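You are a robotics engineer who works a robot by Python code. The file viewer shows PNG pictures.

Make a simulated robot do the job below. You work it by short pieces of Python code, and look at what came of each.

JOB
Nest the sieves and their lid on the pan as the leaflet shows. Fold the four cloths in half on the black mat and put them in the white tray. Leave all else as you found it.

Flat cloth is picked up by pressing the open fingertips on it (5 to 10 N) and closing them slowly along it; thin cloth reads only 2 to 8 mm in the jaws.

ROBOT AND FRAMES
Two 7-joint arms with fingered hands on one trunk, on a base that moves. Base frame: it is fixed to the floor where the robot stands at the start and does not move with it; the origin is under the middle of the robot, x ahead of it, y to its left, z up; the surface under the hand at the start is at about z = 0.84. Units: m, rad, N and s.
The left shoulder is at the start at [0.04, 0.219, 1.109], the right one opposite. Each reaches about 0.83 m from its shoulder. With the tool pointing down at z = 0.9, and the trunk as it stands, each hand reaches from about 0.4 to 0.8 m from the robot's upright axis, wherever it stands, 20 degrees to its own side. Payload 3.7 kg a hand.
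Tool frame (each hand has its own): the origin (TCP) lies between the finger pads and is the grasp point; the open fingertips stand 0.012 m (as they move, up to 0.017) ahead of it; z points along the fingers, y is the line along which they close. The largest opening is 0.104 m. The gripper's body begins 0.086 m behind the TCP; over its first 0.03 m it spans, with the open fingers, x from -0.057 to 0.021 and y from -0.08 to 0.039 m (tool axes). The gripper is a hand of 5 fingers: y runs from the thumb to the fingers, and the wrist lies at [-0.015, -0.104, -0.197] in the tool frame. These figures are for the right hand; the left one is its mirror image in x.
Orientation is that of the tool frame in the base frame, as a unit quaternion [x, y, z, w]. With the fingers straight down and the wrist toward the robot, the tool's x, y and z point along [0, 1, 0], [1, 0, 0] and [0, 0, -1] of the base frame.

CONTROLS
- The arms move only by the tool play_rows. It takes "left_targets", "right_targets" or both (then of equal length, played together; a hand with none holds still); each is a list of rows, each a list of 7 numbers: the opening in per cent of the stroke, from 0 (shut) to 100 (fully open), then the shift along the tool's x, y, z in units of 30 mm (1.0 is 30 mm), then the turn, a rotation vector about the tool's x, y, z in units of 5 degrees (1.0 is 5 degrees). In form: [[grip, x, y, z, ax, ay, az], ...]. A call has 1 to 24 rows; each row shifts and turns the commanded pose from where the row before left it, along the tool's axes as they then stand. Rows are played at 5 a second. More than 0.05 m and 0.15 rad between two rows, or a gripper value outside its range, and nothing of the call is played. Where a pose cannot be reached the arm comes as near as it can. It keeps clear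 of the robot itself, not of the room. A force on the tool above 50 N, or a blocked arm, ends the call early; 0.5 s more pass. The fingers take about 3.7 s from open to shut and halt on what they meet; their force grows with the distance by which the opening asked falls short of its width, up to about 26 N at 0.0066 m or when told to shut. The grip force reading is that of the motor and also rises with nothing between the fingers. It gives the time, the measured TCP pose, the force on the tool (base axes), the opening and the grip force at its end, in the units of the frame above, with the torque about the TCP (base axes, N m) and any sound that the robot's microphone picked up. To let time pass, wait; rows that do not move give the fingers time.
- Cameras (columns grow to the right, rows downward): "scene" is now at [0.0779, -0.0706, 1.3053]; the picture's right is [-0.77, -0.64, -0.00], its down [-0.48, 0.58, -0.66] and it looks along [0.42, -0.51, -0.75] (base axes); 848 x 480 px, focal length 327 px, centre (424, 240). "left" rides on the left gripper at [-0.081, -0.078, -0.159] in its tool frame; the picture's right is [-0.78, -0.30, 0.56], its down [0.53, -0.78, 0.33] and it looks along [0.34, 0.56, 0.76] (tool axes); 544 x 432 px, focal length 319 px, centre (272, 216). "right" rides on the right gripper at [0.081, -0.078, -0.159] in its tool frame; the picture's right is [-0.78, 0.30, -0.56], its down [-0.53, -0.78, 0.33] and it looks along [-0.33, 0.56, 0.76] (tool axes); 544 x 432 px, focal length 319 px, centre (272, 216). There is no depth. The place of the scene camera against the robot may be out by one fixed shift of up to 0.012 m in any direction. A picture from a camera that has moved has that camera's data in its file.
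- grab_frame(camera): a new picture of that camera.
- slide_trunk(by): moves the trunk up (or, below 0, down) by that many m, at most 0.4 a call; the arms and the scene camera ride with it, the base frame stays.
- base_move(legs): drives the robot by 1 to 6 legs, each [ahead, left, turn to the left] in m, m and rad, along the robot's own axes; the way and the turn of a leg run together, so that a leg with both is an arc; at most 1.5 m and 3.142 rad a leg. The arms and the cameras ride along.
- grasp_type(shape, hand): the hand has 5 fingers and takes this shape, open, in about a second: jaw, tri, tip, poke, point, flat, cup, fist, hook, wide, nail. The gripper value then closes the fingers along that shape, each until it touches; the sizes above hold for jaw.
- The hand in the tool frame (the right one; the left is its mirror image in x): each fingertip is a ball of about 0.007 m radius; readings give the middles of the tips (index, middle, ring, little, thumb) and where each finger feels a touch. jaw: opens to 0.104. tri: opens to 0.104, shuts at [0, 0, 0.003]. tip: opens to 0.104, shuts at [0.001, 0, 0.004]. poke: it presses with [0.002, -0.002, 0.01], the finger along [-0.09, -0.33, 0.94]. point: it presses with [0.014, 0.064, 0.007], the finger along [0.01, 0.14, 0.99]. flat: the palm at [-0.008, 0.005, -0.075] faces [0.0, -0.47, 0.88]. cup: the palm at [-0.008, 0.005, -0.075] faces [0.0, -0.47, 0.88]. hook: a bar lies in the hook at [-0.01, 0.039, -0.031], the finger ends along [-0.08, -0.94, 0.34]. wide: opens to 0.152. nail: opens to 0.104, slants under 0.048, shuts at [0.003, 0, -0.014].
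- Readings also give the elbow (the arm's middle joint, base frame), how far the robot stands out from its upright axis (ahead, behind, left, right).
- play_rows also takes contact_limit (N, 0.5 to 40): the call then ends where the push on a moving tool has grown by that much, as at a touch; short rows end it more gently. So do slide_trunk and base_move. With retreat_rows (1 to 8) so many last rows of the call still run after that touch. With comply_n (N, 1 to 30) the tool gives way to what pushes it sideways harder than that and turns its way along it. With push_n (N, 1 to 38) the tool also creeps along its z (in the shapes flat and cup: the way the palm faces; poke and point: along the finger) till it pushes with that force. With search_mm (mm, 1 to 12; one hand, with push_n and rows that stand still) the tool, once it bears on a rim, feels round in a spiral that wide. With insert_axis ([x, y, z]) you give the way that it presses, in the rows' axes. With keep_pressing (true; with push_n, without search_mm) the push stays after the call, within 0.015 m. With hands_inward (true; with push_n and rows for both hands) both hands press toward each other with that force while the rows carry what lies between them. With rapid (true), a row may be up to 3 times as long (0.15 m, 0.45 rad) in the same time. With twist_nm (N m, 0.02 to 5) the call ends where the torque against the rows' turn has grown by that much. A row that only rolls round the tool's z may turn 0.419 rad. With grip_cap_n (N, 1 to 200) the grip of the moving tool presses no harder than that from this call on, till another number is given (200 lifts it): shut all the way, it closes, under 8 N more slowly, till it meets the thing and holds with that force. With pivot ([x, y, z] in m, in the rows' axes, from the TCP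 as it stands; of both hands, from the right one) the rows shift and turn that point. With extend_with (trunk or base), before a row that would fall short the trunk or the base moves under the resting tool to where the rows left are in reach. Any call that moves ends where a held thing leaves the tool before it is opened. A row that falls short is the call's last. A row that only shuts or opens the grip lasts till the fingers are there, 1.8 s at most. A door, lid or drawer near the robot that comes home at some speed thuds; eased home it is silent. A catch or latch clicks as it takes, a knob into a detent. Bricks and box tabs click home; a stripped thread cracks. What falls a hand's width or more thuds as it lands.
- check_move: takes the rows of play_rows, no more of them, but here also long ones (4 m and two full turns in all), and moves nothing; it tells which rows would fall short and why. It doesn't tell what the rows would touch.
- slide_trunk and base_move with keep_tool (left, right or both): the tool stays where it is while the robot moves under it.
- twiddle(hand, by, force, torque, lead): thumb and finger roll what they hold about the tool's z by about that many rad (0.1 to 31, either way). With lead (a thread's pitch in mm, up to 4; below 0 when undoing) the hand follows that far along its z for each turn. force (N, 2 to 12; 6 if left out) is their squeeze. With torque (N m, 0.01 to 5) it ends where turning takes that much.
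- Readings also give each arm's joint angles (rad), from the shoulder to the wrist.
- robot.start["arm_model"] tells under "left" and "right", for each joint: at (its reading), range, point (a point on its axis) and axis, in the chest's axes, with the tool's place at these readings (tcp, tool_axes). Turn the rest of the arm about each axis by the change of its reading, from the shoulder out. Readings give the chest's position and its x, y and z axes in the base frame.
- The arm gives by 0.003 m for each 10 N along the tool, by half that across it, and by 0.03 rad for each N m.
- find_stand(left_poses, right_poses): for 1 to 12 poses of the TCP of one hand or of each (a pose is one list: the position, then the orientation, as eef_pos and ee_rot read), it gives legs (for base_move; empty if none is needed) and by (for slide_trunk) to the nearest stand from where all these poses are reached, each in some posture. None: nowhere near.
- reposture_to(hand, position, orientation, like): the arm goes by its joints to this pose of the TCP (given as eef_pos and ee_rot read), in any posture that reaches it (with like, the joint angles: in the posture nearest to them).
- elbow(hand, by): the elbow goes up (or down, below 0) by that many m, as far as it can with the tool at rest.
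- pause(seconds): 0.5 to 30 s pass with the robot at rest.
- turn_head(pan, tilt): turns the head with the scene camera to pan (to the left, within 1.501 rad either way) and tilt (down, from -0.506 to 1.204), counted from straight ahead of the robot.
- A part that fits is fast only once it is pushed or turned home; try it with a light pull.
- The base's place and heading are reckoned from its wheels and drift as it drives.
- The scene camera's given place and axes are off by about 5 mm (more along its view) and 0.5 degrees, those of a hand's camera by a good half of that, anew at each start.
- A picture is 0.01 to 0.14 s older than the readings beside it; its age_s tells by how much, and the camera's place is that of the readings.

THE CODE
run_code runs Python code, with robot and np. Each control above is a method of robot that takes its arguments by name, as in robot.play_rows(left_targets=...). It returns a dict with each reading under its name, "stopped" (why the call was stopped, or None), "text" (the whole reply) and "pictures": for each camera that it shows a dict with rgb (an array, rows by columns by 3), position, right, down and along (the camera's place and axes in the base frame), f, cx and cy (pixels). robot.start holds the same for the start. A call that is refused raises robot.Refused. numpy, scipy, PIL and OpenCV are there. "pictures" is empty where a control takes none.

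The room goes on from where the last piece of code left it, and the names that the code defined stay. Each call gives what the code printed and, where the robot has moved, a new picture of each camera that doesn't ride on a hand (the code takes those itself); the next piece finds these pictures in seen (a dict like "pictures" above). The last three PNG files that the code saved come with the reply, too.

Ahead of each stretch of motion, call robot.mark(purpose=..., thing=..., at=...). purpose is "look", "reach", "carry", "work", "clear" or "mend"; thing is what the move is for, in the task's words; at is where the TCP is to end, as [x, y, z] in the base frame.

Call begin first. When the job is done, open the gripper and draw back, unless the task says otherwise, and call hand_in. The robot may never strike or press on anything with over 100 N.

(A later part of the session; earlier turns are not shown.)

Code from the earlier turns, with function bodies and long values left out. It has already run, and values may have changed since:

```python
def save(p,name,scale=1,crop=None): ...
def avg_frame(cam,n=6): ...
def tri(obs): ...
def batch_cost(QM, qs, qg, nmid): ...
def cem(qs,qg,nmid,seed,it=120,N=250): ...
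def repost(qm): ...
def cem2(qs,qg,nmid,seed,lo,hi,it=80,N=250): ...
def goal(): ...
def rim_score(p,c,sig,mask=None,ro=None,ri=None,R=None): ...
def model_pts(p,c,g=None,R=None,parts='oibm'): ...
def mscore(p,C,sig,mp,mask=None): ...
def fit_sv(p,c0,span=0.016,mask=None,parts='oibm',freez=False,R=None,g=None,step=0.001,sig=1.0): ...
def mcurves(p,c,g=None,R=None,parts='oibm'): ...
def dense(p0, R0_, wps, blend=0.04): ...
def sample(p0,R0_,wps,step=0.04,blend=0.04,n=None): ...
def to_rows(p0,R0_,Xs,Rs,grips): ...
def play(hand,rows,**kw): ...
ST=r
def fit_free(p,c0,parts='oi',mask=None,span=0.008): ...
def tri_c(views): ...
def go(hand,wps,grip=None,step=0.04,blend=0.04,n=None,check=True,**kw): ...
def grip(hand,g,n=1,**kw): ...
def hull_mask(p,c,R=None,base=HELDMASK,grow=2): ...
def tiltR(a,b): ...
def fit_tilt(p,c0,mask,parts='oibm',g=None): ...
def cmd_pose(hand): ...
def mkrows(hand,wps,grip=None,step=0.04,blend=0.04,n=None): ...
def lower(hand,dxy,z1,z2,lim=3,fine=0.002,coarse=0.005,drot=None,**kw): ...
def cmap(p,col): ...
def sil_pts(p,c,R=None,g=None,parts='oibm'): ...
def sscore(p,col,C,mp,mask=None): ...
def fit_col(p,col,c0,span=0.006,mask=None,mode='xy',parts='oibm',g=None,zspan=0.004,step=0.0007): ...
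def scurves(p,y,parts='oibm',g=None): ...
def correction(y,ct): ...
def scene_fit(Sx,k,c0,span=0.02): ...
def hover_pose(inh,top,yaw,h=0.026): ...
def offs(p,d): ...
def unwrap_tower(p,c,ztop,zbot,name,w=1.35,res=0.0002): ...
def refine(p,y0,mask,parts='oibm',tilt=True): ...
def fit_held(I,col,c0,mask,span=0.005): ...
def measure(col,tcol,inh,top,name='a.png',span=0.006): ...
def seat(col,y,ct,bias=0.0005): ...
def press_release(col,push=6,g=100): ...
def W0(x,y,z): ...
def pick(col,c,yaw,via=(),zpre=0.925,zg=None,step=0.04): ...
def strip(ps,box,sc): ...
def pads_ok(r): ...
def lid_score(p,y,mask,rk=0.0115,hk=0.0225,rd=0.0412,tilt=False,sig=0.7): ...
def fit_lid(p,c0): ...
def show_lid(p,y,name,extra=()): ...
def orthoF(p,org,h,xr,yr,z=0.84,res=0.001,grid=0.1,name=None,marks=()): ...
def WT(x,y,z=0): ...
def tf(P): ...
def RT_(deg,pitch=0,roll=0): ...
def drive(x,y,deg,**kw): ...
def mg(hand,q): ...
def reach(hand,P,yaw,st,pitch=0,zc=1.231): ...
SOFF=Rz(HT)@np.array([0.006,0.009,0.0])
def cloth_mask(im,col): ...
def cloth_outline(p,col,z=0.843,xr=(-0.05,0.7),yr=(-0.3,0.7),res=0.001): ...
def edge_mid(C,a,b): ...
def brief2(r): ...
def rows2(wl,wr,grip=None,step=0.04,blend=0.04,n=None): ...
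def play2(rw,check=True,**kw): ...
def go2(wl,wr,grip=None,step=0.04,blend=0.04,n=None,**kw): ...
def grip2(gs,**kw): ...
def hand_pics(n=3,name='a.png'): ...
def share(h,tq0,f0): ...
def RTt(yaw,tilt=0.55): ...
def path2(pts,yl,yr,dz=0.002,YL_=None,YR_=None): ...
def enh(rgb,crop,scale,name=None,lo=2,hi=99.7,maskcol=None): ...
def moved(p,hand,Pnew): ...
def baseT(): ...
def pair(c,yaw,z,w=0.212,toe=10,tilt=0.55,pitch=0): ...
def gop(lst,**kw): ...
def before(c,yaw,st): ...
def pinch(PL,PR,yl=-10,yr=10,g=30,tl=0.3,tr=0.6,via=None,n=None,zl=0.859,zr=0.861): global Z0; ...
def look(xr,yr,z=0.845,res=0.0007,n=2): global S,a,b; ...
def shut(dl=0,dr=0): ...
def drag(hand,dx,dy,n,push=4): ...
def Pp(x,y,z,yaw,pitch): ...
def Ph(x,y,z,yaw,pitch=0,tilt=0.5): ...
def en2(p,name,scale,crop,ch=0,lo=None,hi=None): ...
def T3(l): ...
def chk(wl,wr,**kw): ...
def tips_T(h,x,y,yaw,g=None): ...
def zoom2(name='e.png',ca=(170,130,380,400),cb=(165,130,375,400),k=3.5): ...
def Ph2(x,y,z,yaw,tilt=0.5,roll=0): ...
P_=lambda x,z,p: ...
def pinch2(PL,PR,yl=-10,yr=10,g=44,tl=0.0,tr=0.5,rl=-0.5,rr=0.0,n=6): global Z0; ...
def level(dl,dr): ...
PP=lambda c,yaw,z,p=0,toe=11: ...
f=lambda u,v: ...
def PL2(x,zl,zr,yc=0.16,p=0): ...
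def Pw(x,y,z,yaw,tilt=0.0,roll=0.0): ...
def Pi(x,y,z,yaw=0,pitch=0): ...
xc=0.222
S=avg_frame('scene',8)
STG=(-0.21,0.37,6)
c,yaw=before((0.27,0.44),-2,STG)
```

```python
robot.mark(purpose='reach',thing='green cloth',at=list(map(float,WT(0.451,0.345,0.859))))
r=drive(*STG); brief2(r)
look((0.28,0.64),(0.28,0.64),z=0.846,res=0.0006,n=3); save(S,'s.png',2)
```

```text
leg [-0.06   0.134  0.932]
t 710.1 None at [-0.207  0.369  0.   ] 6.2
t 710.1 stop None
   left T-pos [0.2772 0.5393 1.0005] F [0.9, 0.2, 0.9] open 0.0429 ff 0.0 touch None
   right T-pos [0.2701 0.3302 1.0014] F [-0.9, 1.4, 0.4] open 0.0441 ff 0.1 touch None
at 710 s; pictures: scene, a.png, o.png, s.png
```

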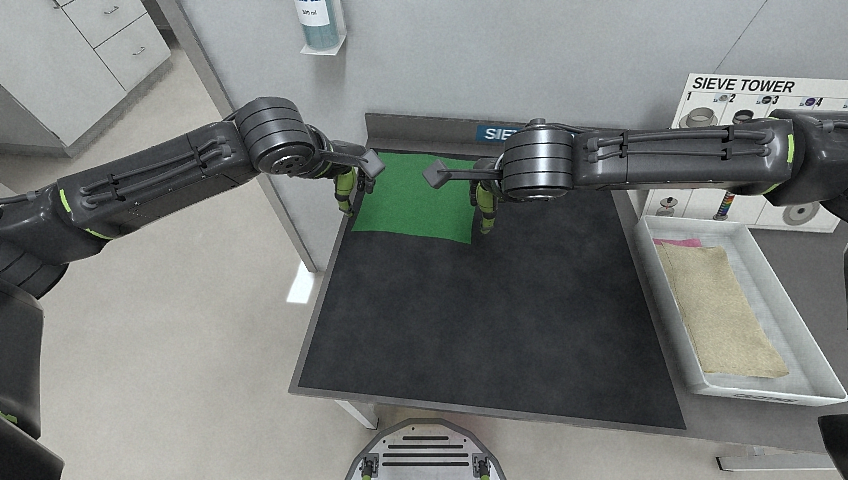

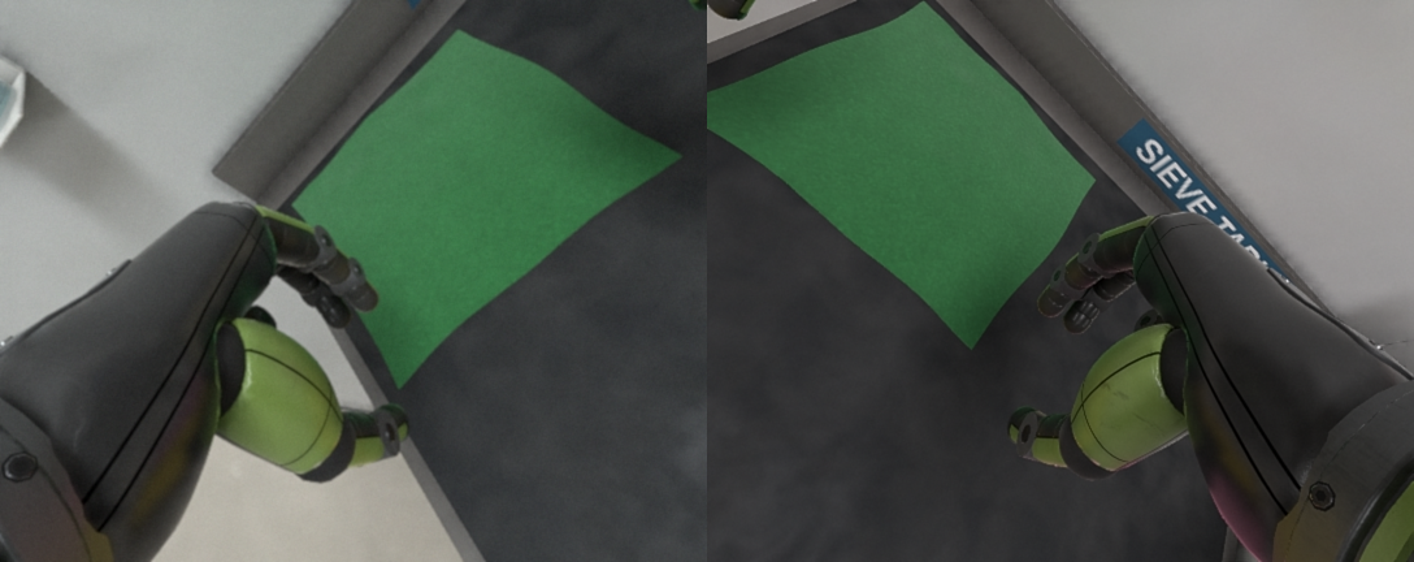

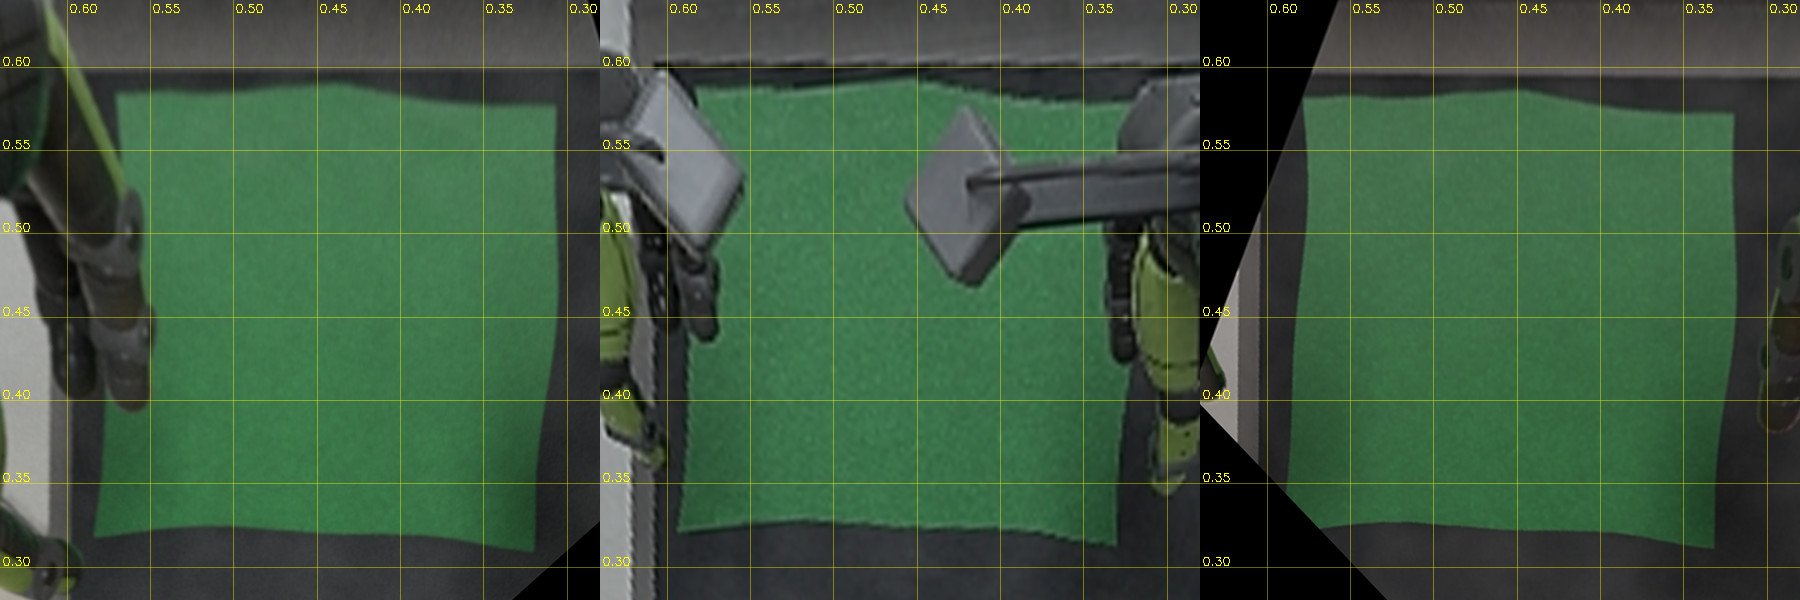

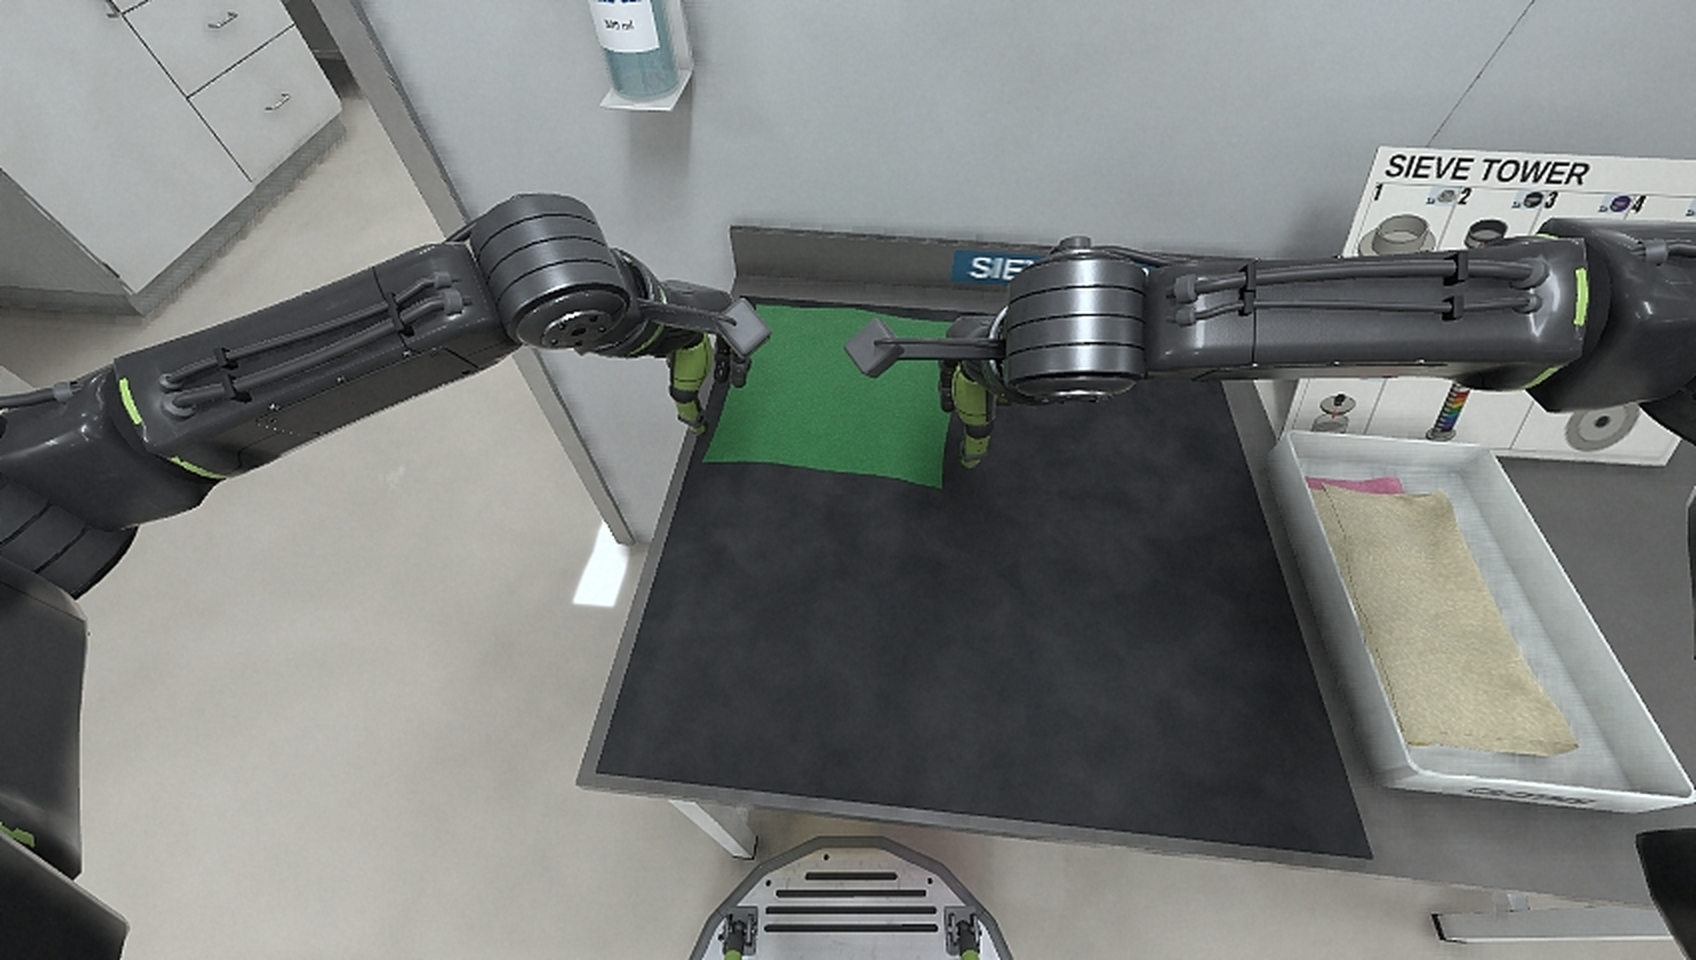

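```python
PL_,PR_=(0.465,0.545),(0.4455,0.348)
wl=[Ph2(0.43,0.545,0.95,-14,-0.15,-0.5),Ph2(*PL_,0.89,-14,-0.15,-0.5),Ph2(*PL_,0.858,-14,-0.15,-0.5)]
wr=[Ph2(0.41,0.346,0.952,8,0.05,0),Ph2(*PR_,0.892,8,0.05,0),Ph2(*PR_,0.860,8,0.05,0)]
r=go2(wl,wr,grip=44,n=11,blend=0.025)
Z0={h:(np.array(ST[h+'_wrist_torque']),np.array(ST[h+'_contact_force'])) for h in ('left','right')}
r=grip2([44]*4,push_n=8); print([share(h,*Z0[h]) for h in Z0])
look((0.30,0.62),(0.29,0.62),z=0.846,res=0.00055,n=3)
```

```text
t 712.8 stop None
   left T-pos [0.4653 0.545  0.8569] F [0.7, 0.1, 0.7] open 0.0429 ff 0.2 touch None
   right T-pos [0.4461 0.3482 0.8599] F [-0.9, 1.3, 0.7] open 0.0441 ff 0.1 touch None
t 714.0 stop None
   left T-pos [0.4661 0.5438 0.8555] F [1.3, 0.9, 8.4] open 0.0461 ff 0.1 touch [None, None, None, None, [-0.0033, -0.0347, 0.0114]]
   right T-pos [0.4461 0.3487 0.8576] F [-1.9, 0.1, 9.5] open 0.0461 ff 0.0 touch None
[(np.float64(7.7), array([-0.0019, -0.0159])), (np.float64(8.8), array([0.004 , 0.0002]))]
at 714 s; pictures: scene, a.png, o.png
```

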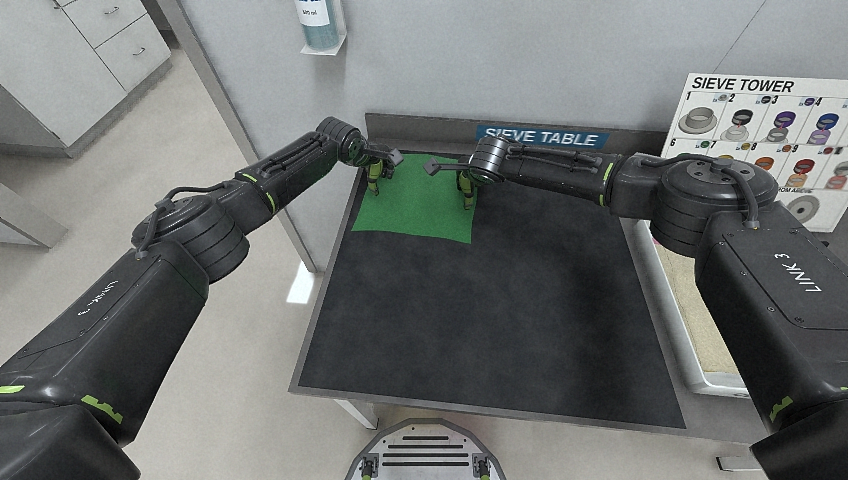

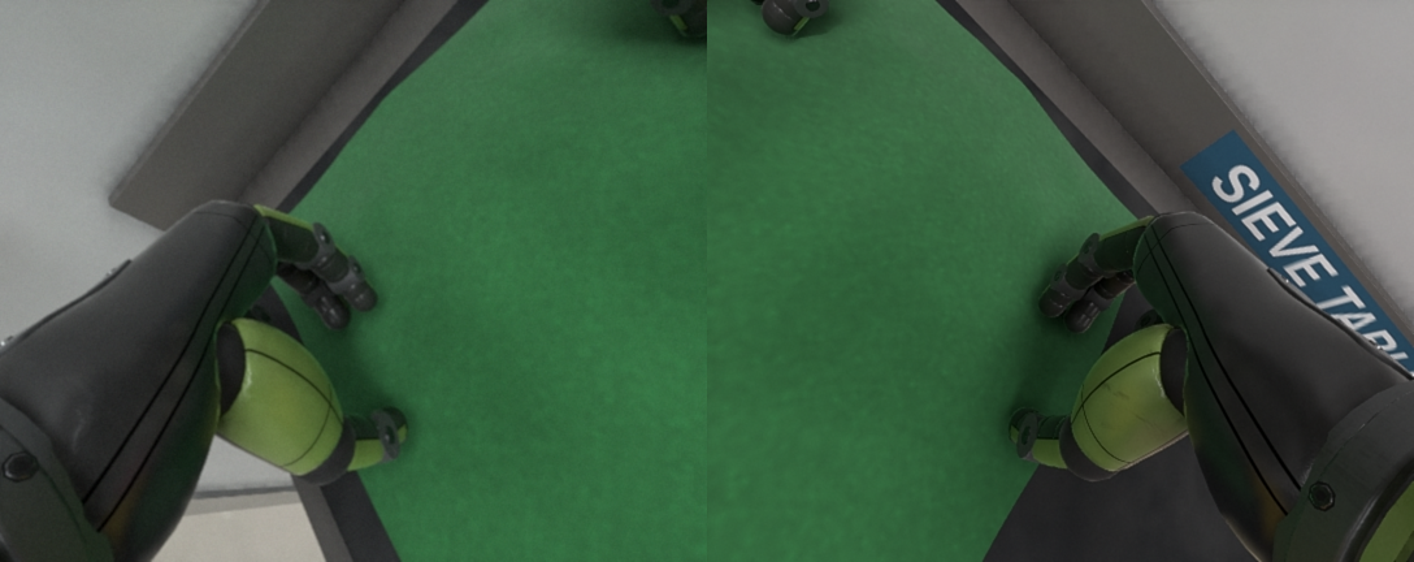

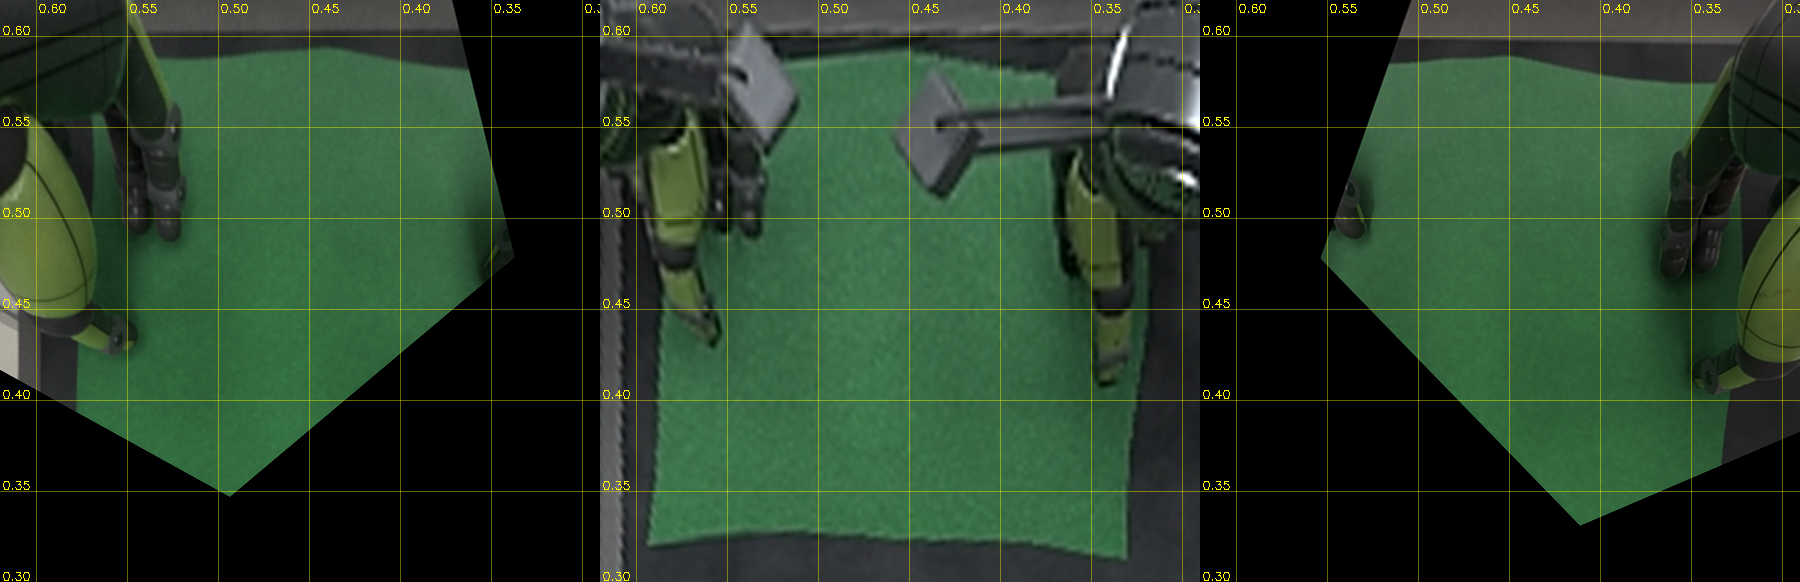

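```python
r=shut(0,0)
look((0.30,0.62),(0.29,0.62),z=0.846,res=0.00055,n=3); zoom2(ca=(190,170,400,400),cb=(145,170,355,400))
```

```text
t 717.1 stop None
   left T-pos [0.4654 0.5434 0.8545] F [0.5, -0.5, 7.0] open 0.0 ff 26.0 touch [[-0.0055, 0.0023, 0.0111], None, None, None, None]
   right T-pos [0.4456 0.3504 0.8585] F [-1.1, 2.7, 7.6] open 0.0 ff 26.6 touch None
[array([-0.0022, -0.007 , -0.0121]), array([ 0.0011,  0.0014, -0.0116])]
at 717 s; pictures: scene, a.png, o.png, e.png
```

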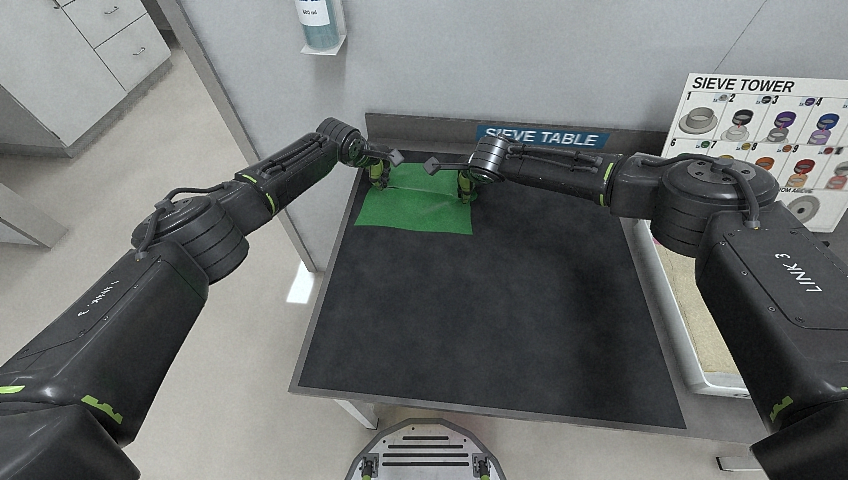

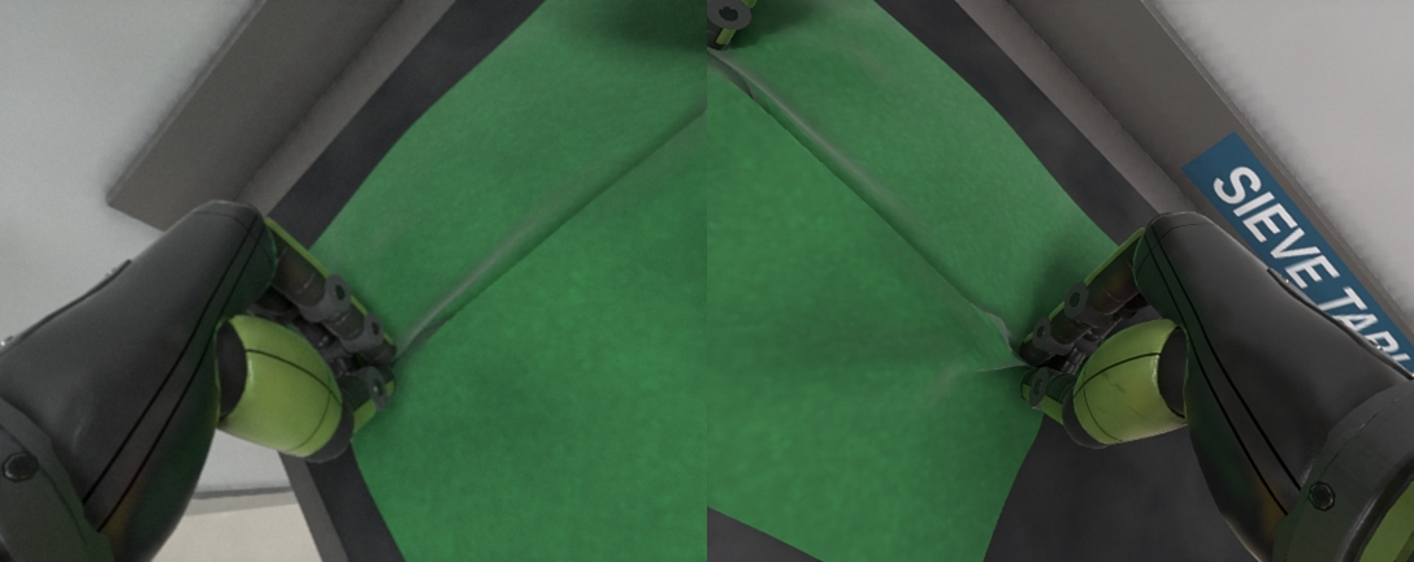

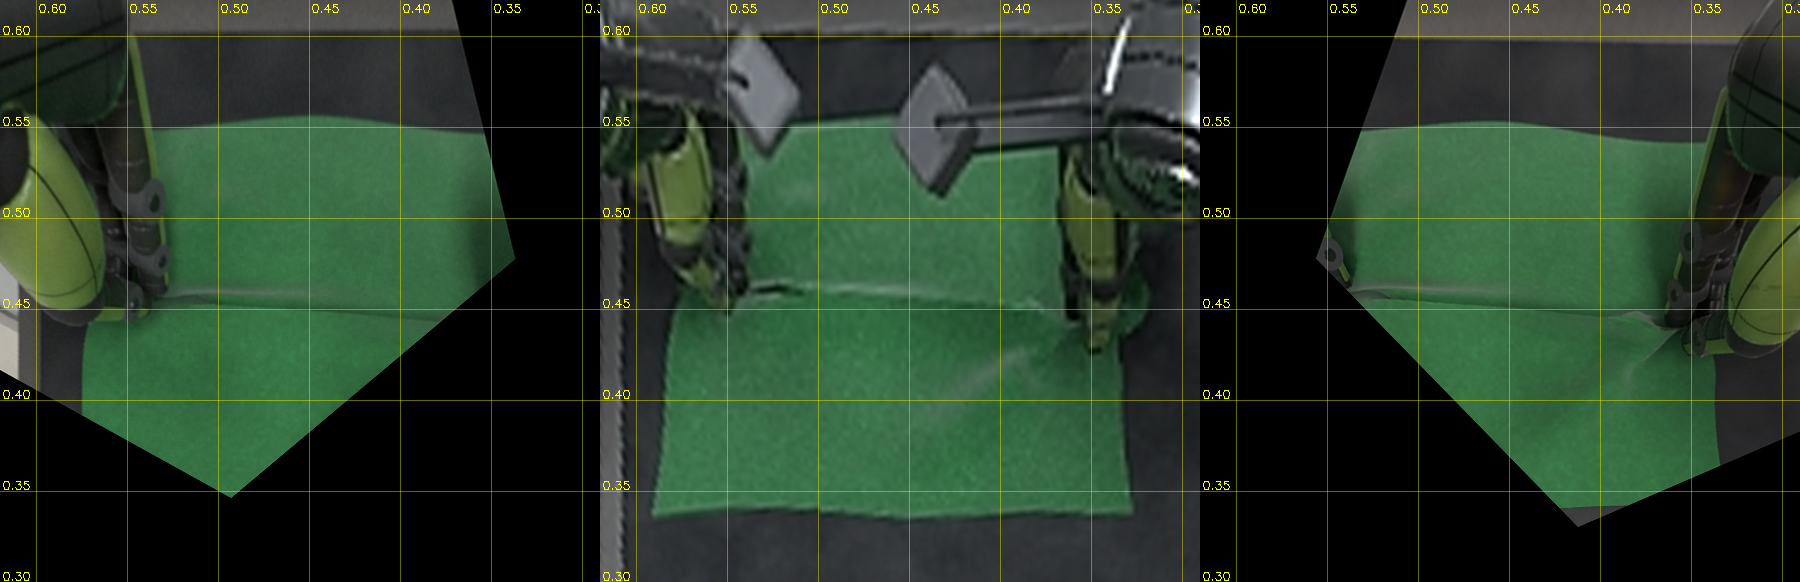

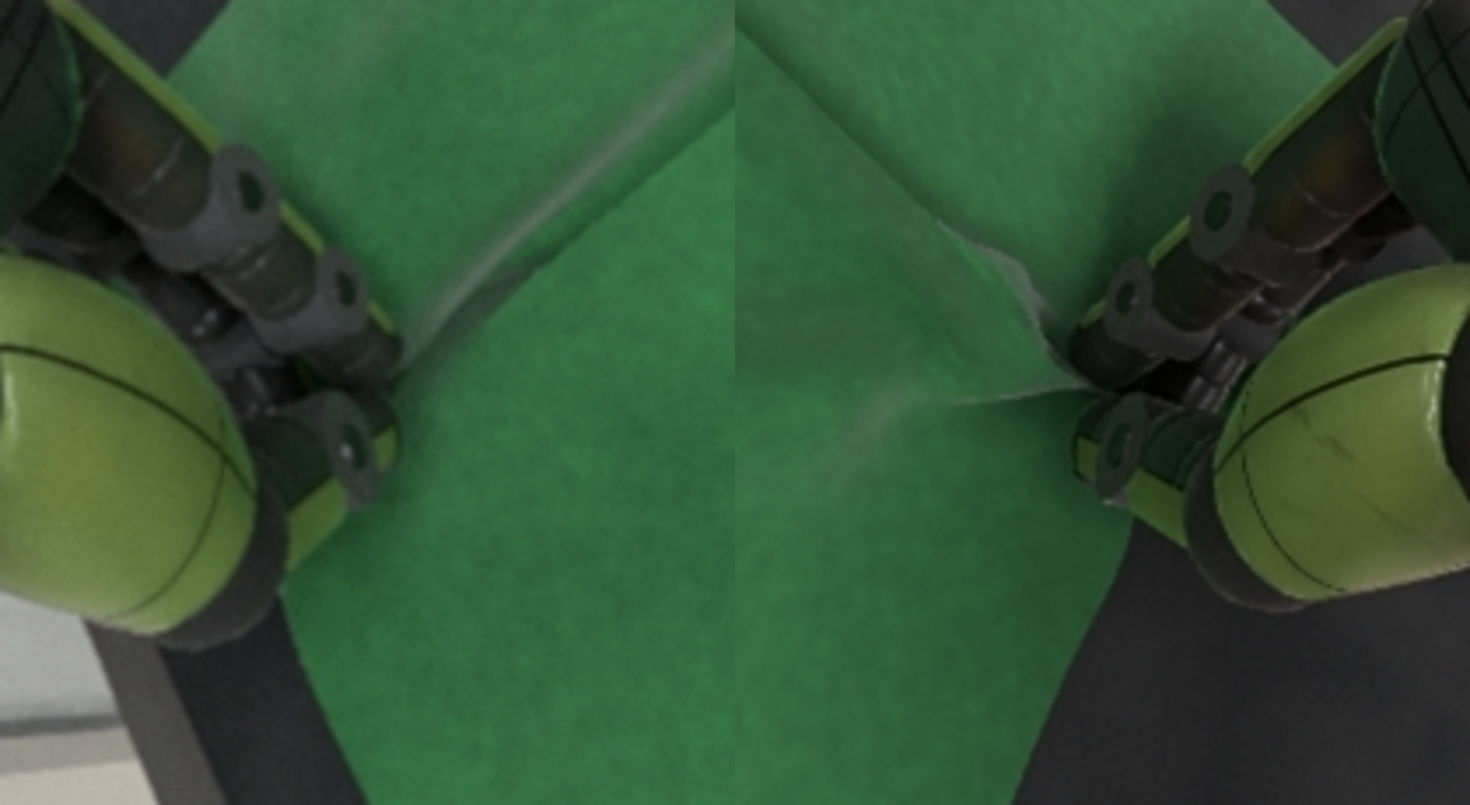

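```python
robot.mark(purpose='work',thing='green cloth',at=list(map(float,WT(0.2,0.32,0.863))))
W=0.194
r=gop([PP((0.455,0.447),-5.5,0.92,2),PP((0.45,0.44),-3,1.0,10)],n=8,blend=0.02)
print([np.round(np.array(r[h+'_fingertips'])[[0,1,4],1],4) for h in ('left','right')])
a,b=hand_pics(3,'a.png'); S=avg_frame('scene',5); save(S,'s.png',7,(335,110,505,245))
```

```text
t 719.5 stop None
   left T-pos [0.4548 0.536  0.9999] F [1.0, -0.1, 0.1] open 0.0 ff 26.3 touch None
   right T-pos [0.4442 0.3439 1.0014] F [-0.8, 1.1, 0.4] open 0.0 ff 25.8 touch None
[array([-0.0008, -0.0079, -0.0121]), array([ 0.0016,  0.0004, -0.0116])]
at 720 s; pictures: scene, a.png, s.png
```

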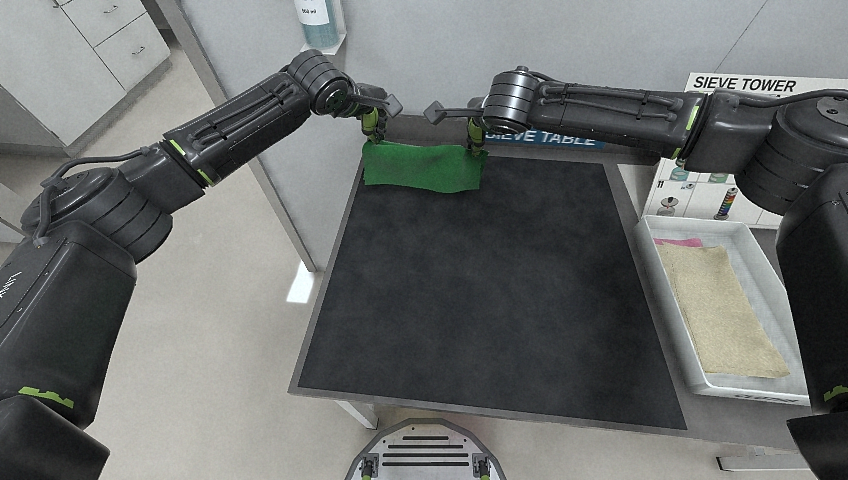

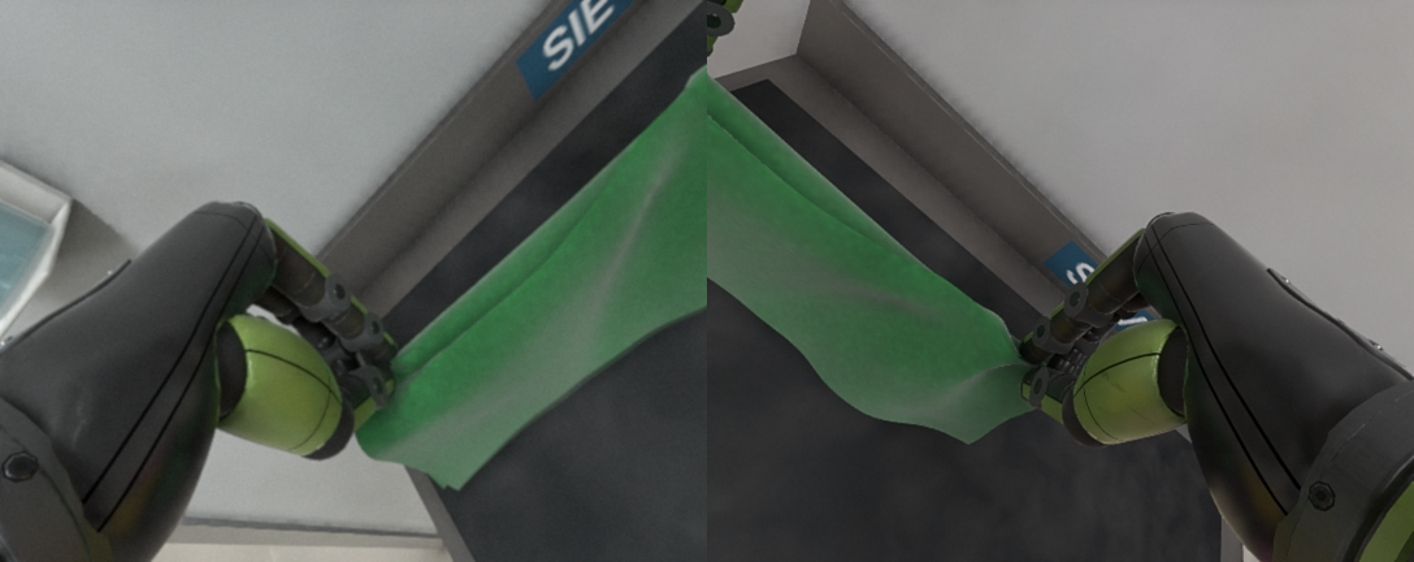

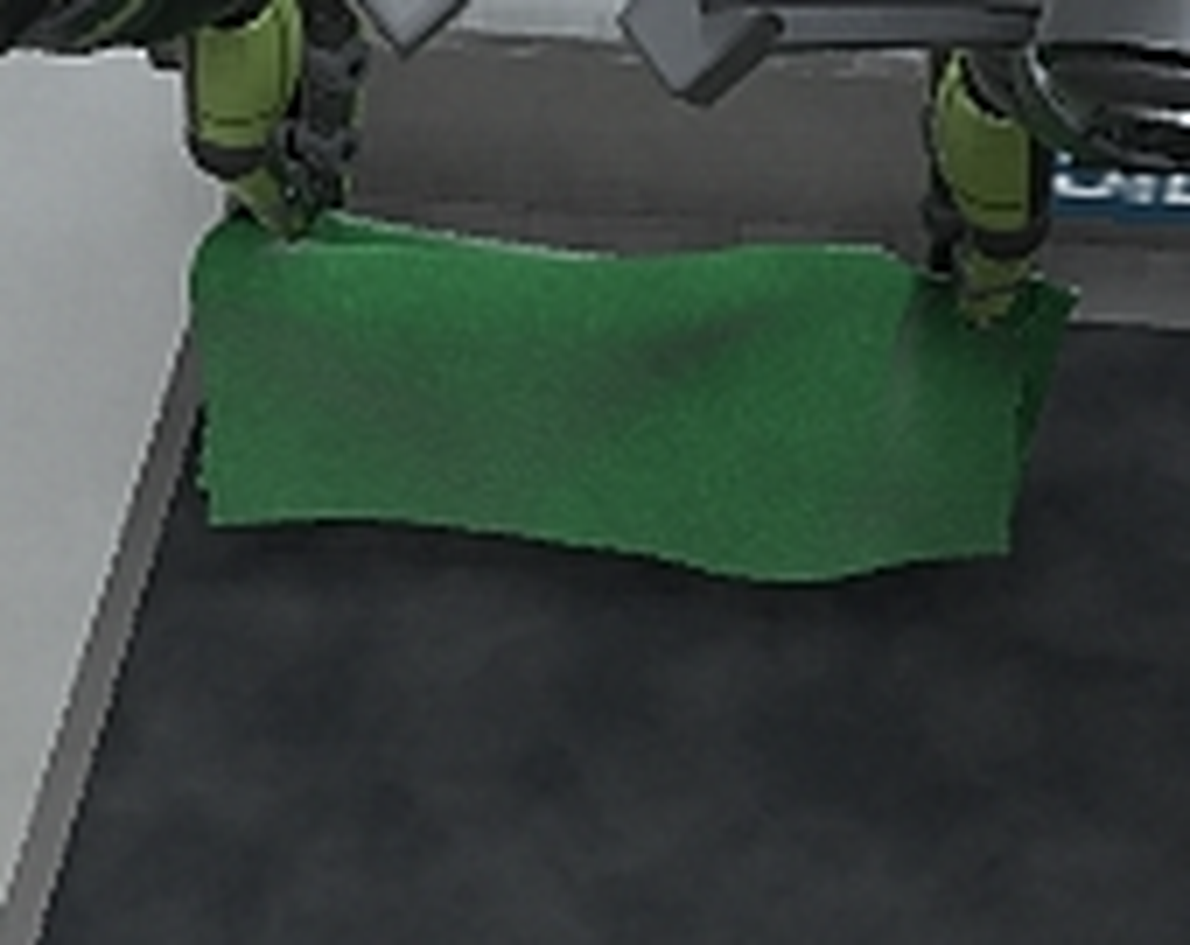

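```python
So=offs(S,SOFF)
f=lambda u,v:(So,335+u/7,110+v/7)
print('near L',tf(tri([(a,458/1.3,490/1.3),f(210,525)])).round(3))
print('far L',tf(tri([(a,444/1.3,488/1.3),f(197,482)])).round(3))
print('near R',tf(tri([(b,(968-707)/1.3,443/1.3),f(1008,552)])).round(3))
```

```text
near L [0.427 0.575 0.881]
far L [0.426 0.576 0.9  ]
near R [0.438 0.321 0.886]
at 720 s; pictures: none, as the robot has not moved
```

```python
yc=0.425
r=gop([PP((0.43,0.427),0,0.966,14),PP((0.325,yc),0,0.940,14),PP((0.265,yc),0,0.907,9),PP((0.22,yc),0,0.876,3),PP((0.20,yc),0,0.861,0)],n=17,blend=0.025)
look((0.13,0.37),(0.26,0.59),z=0.848,res=0.00055,n=4); save(S,'s.png',6,(300,200,490,345))
```

```text
t 724.8 stop None
   left T-pos [0.1999 0.5213 0.8614] F [0.9, -0.1, 0.7] open 0.0 ff 25.8 touch None
   right T-pos [0.2003 0.3284 0.8631] F [-1.0, 1.4, 0.8] open 0.0 ff 25.9 touch None
at 725 s; pictures: scene, a.png, o.png, s.png
```

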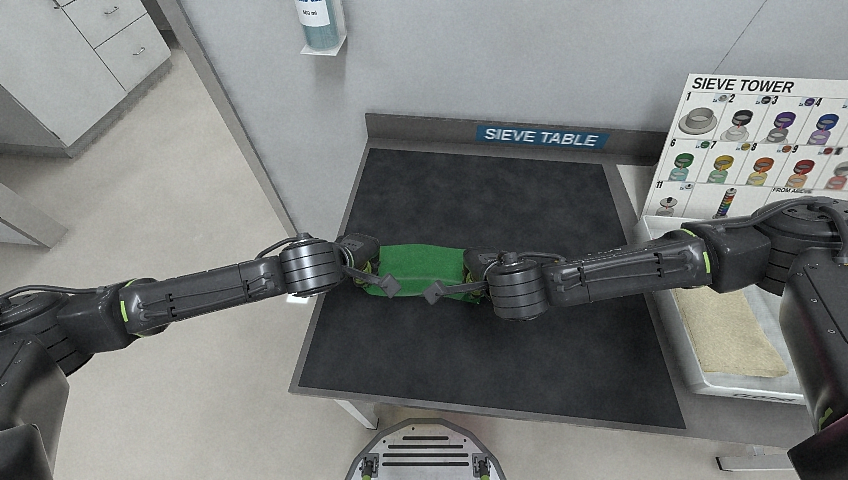

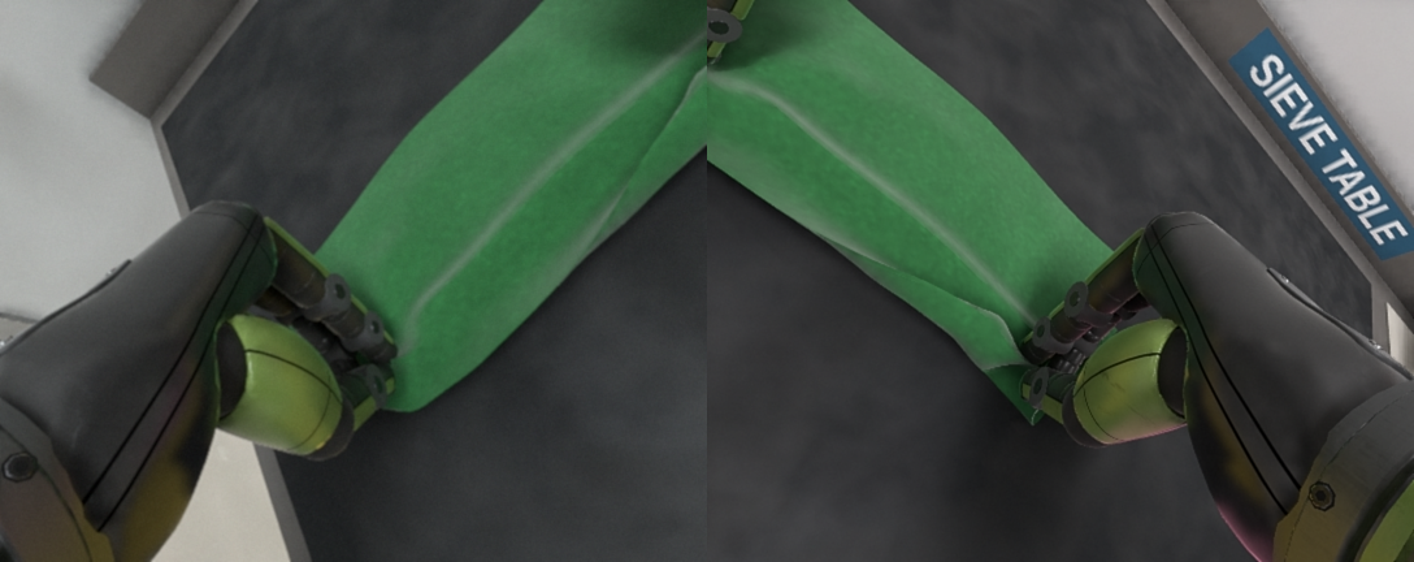

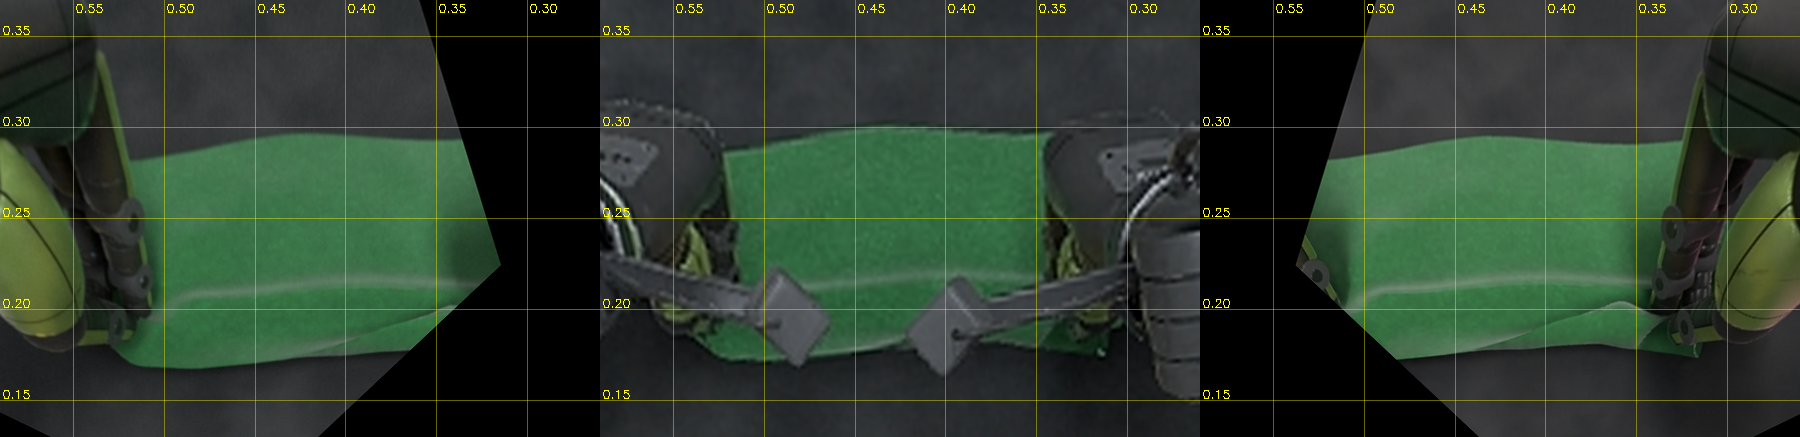

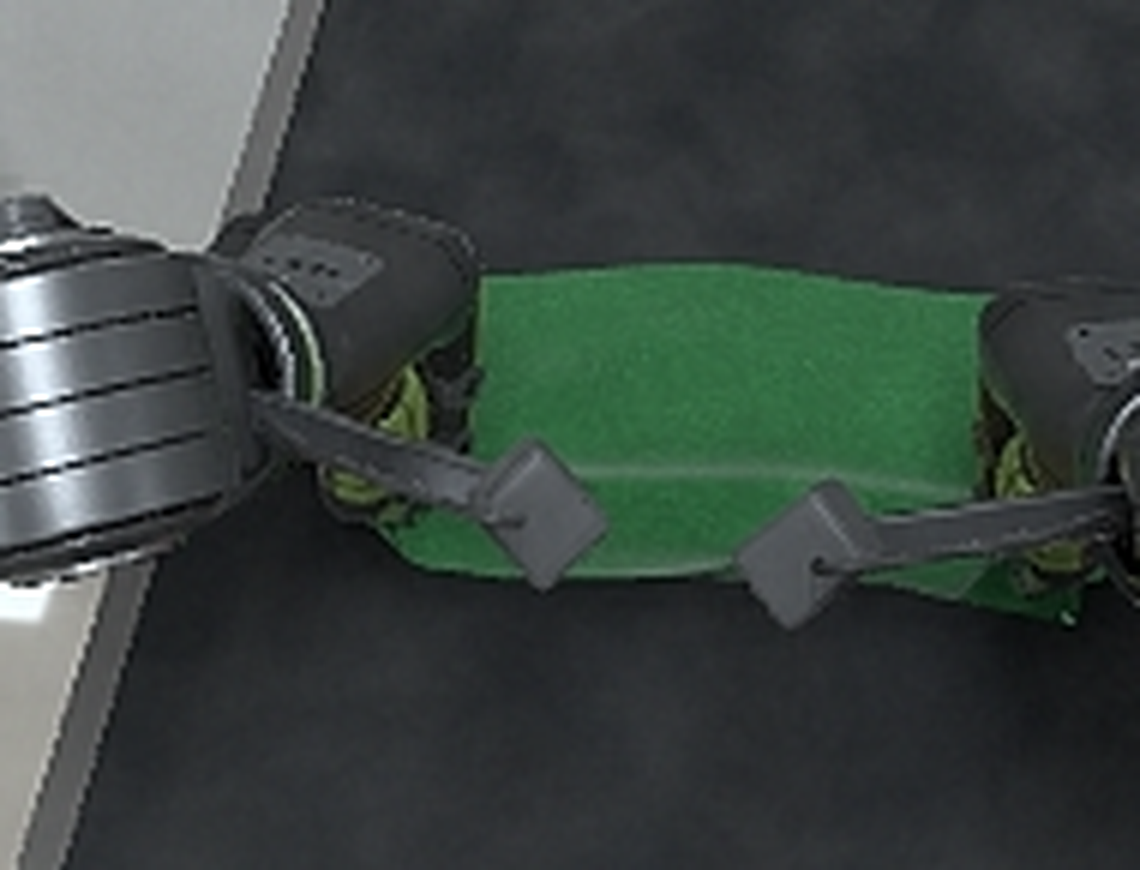

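```python
print(W)
look((0.10,0.40),(0.26,0.60),z=0.846,res=0.0006,n=4)
zoom2()
```

```text
0.194
at 725 s; pictures: a.png, o.png, e.png
```

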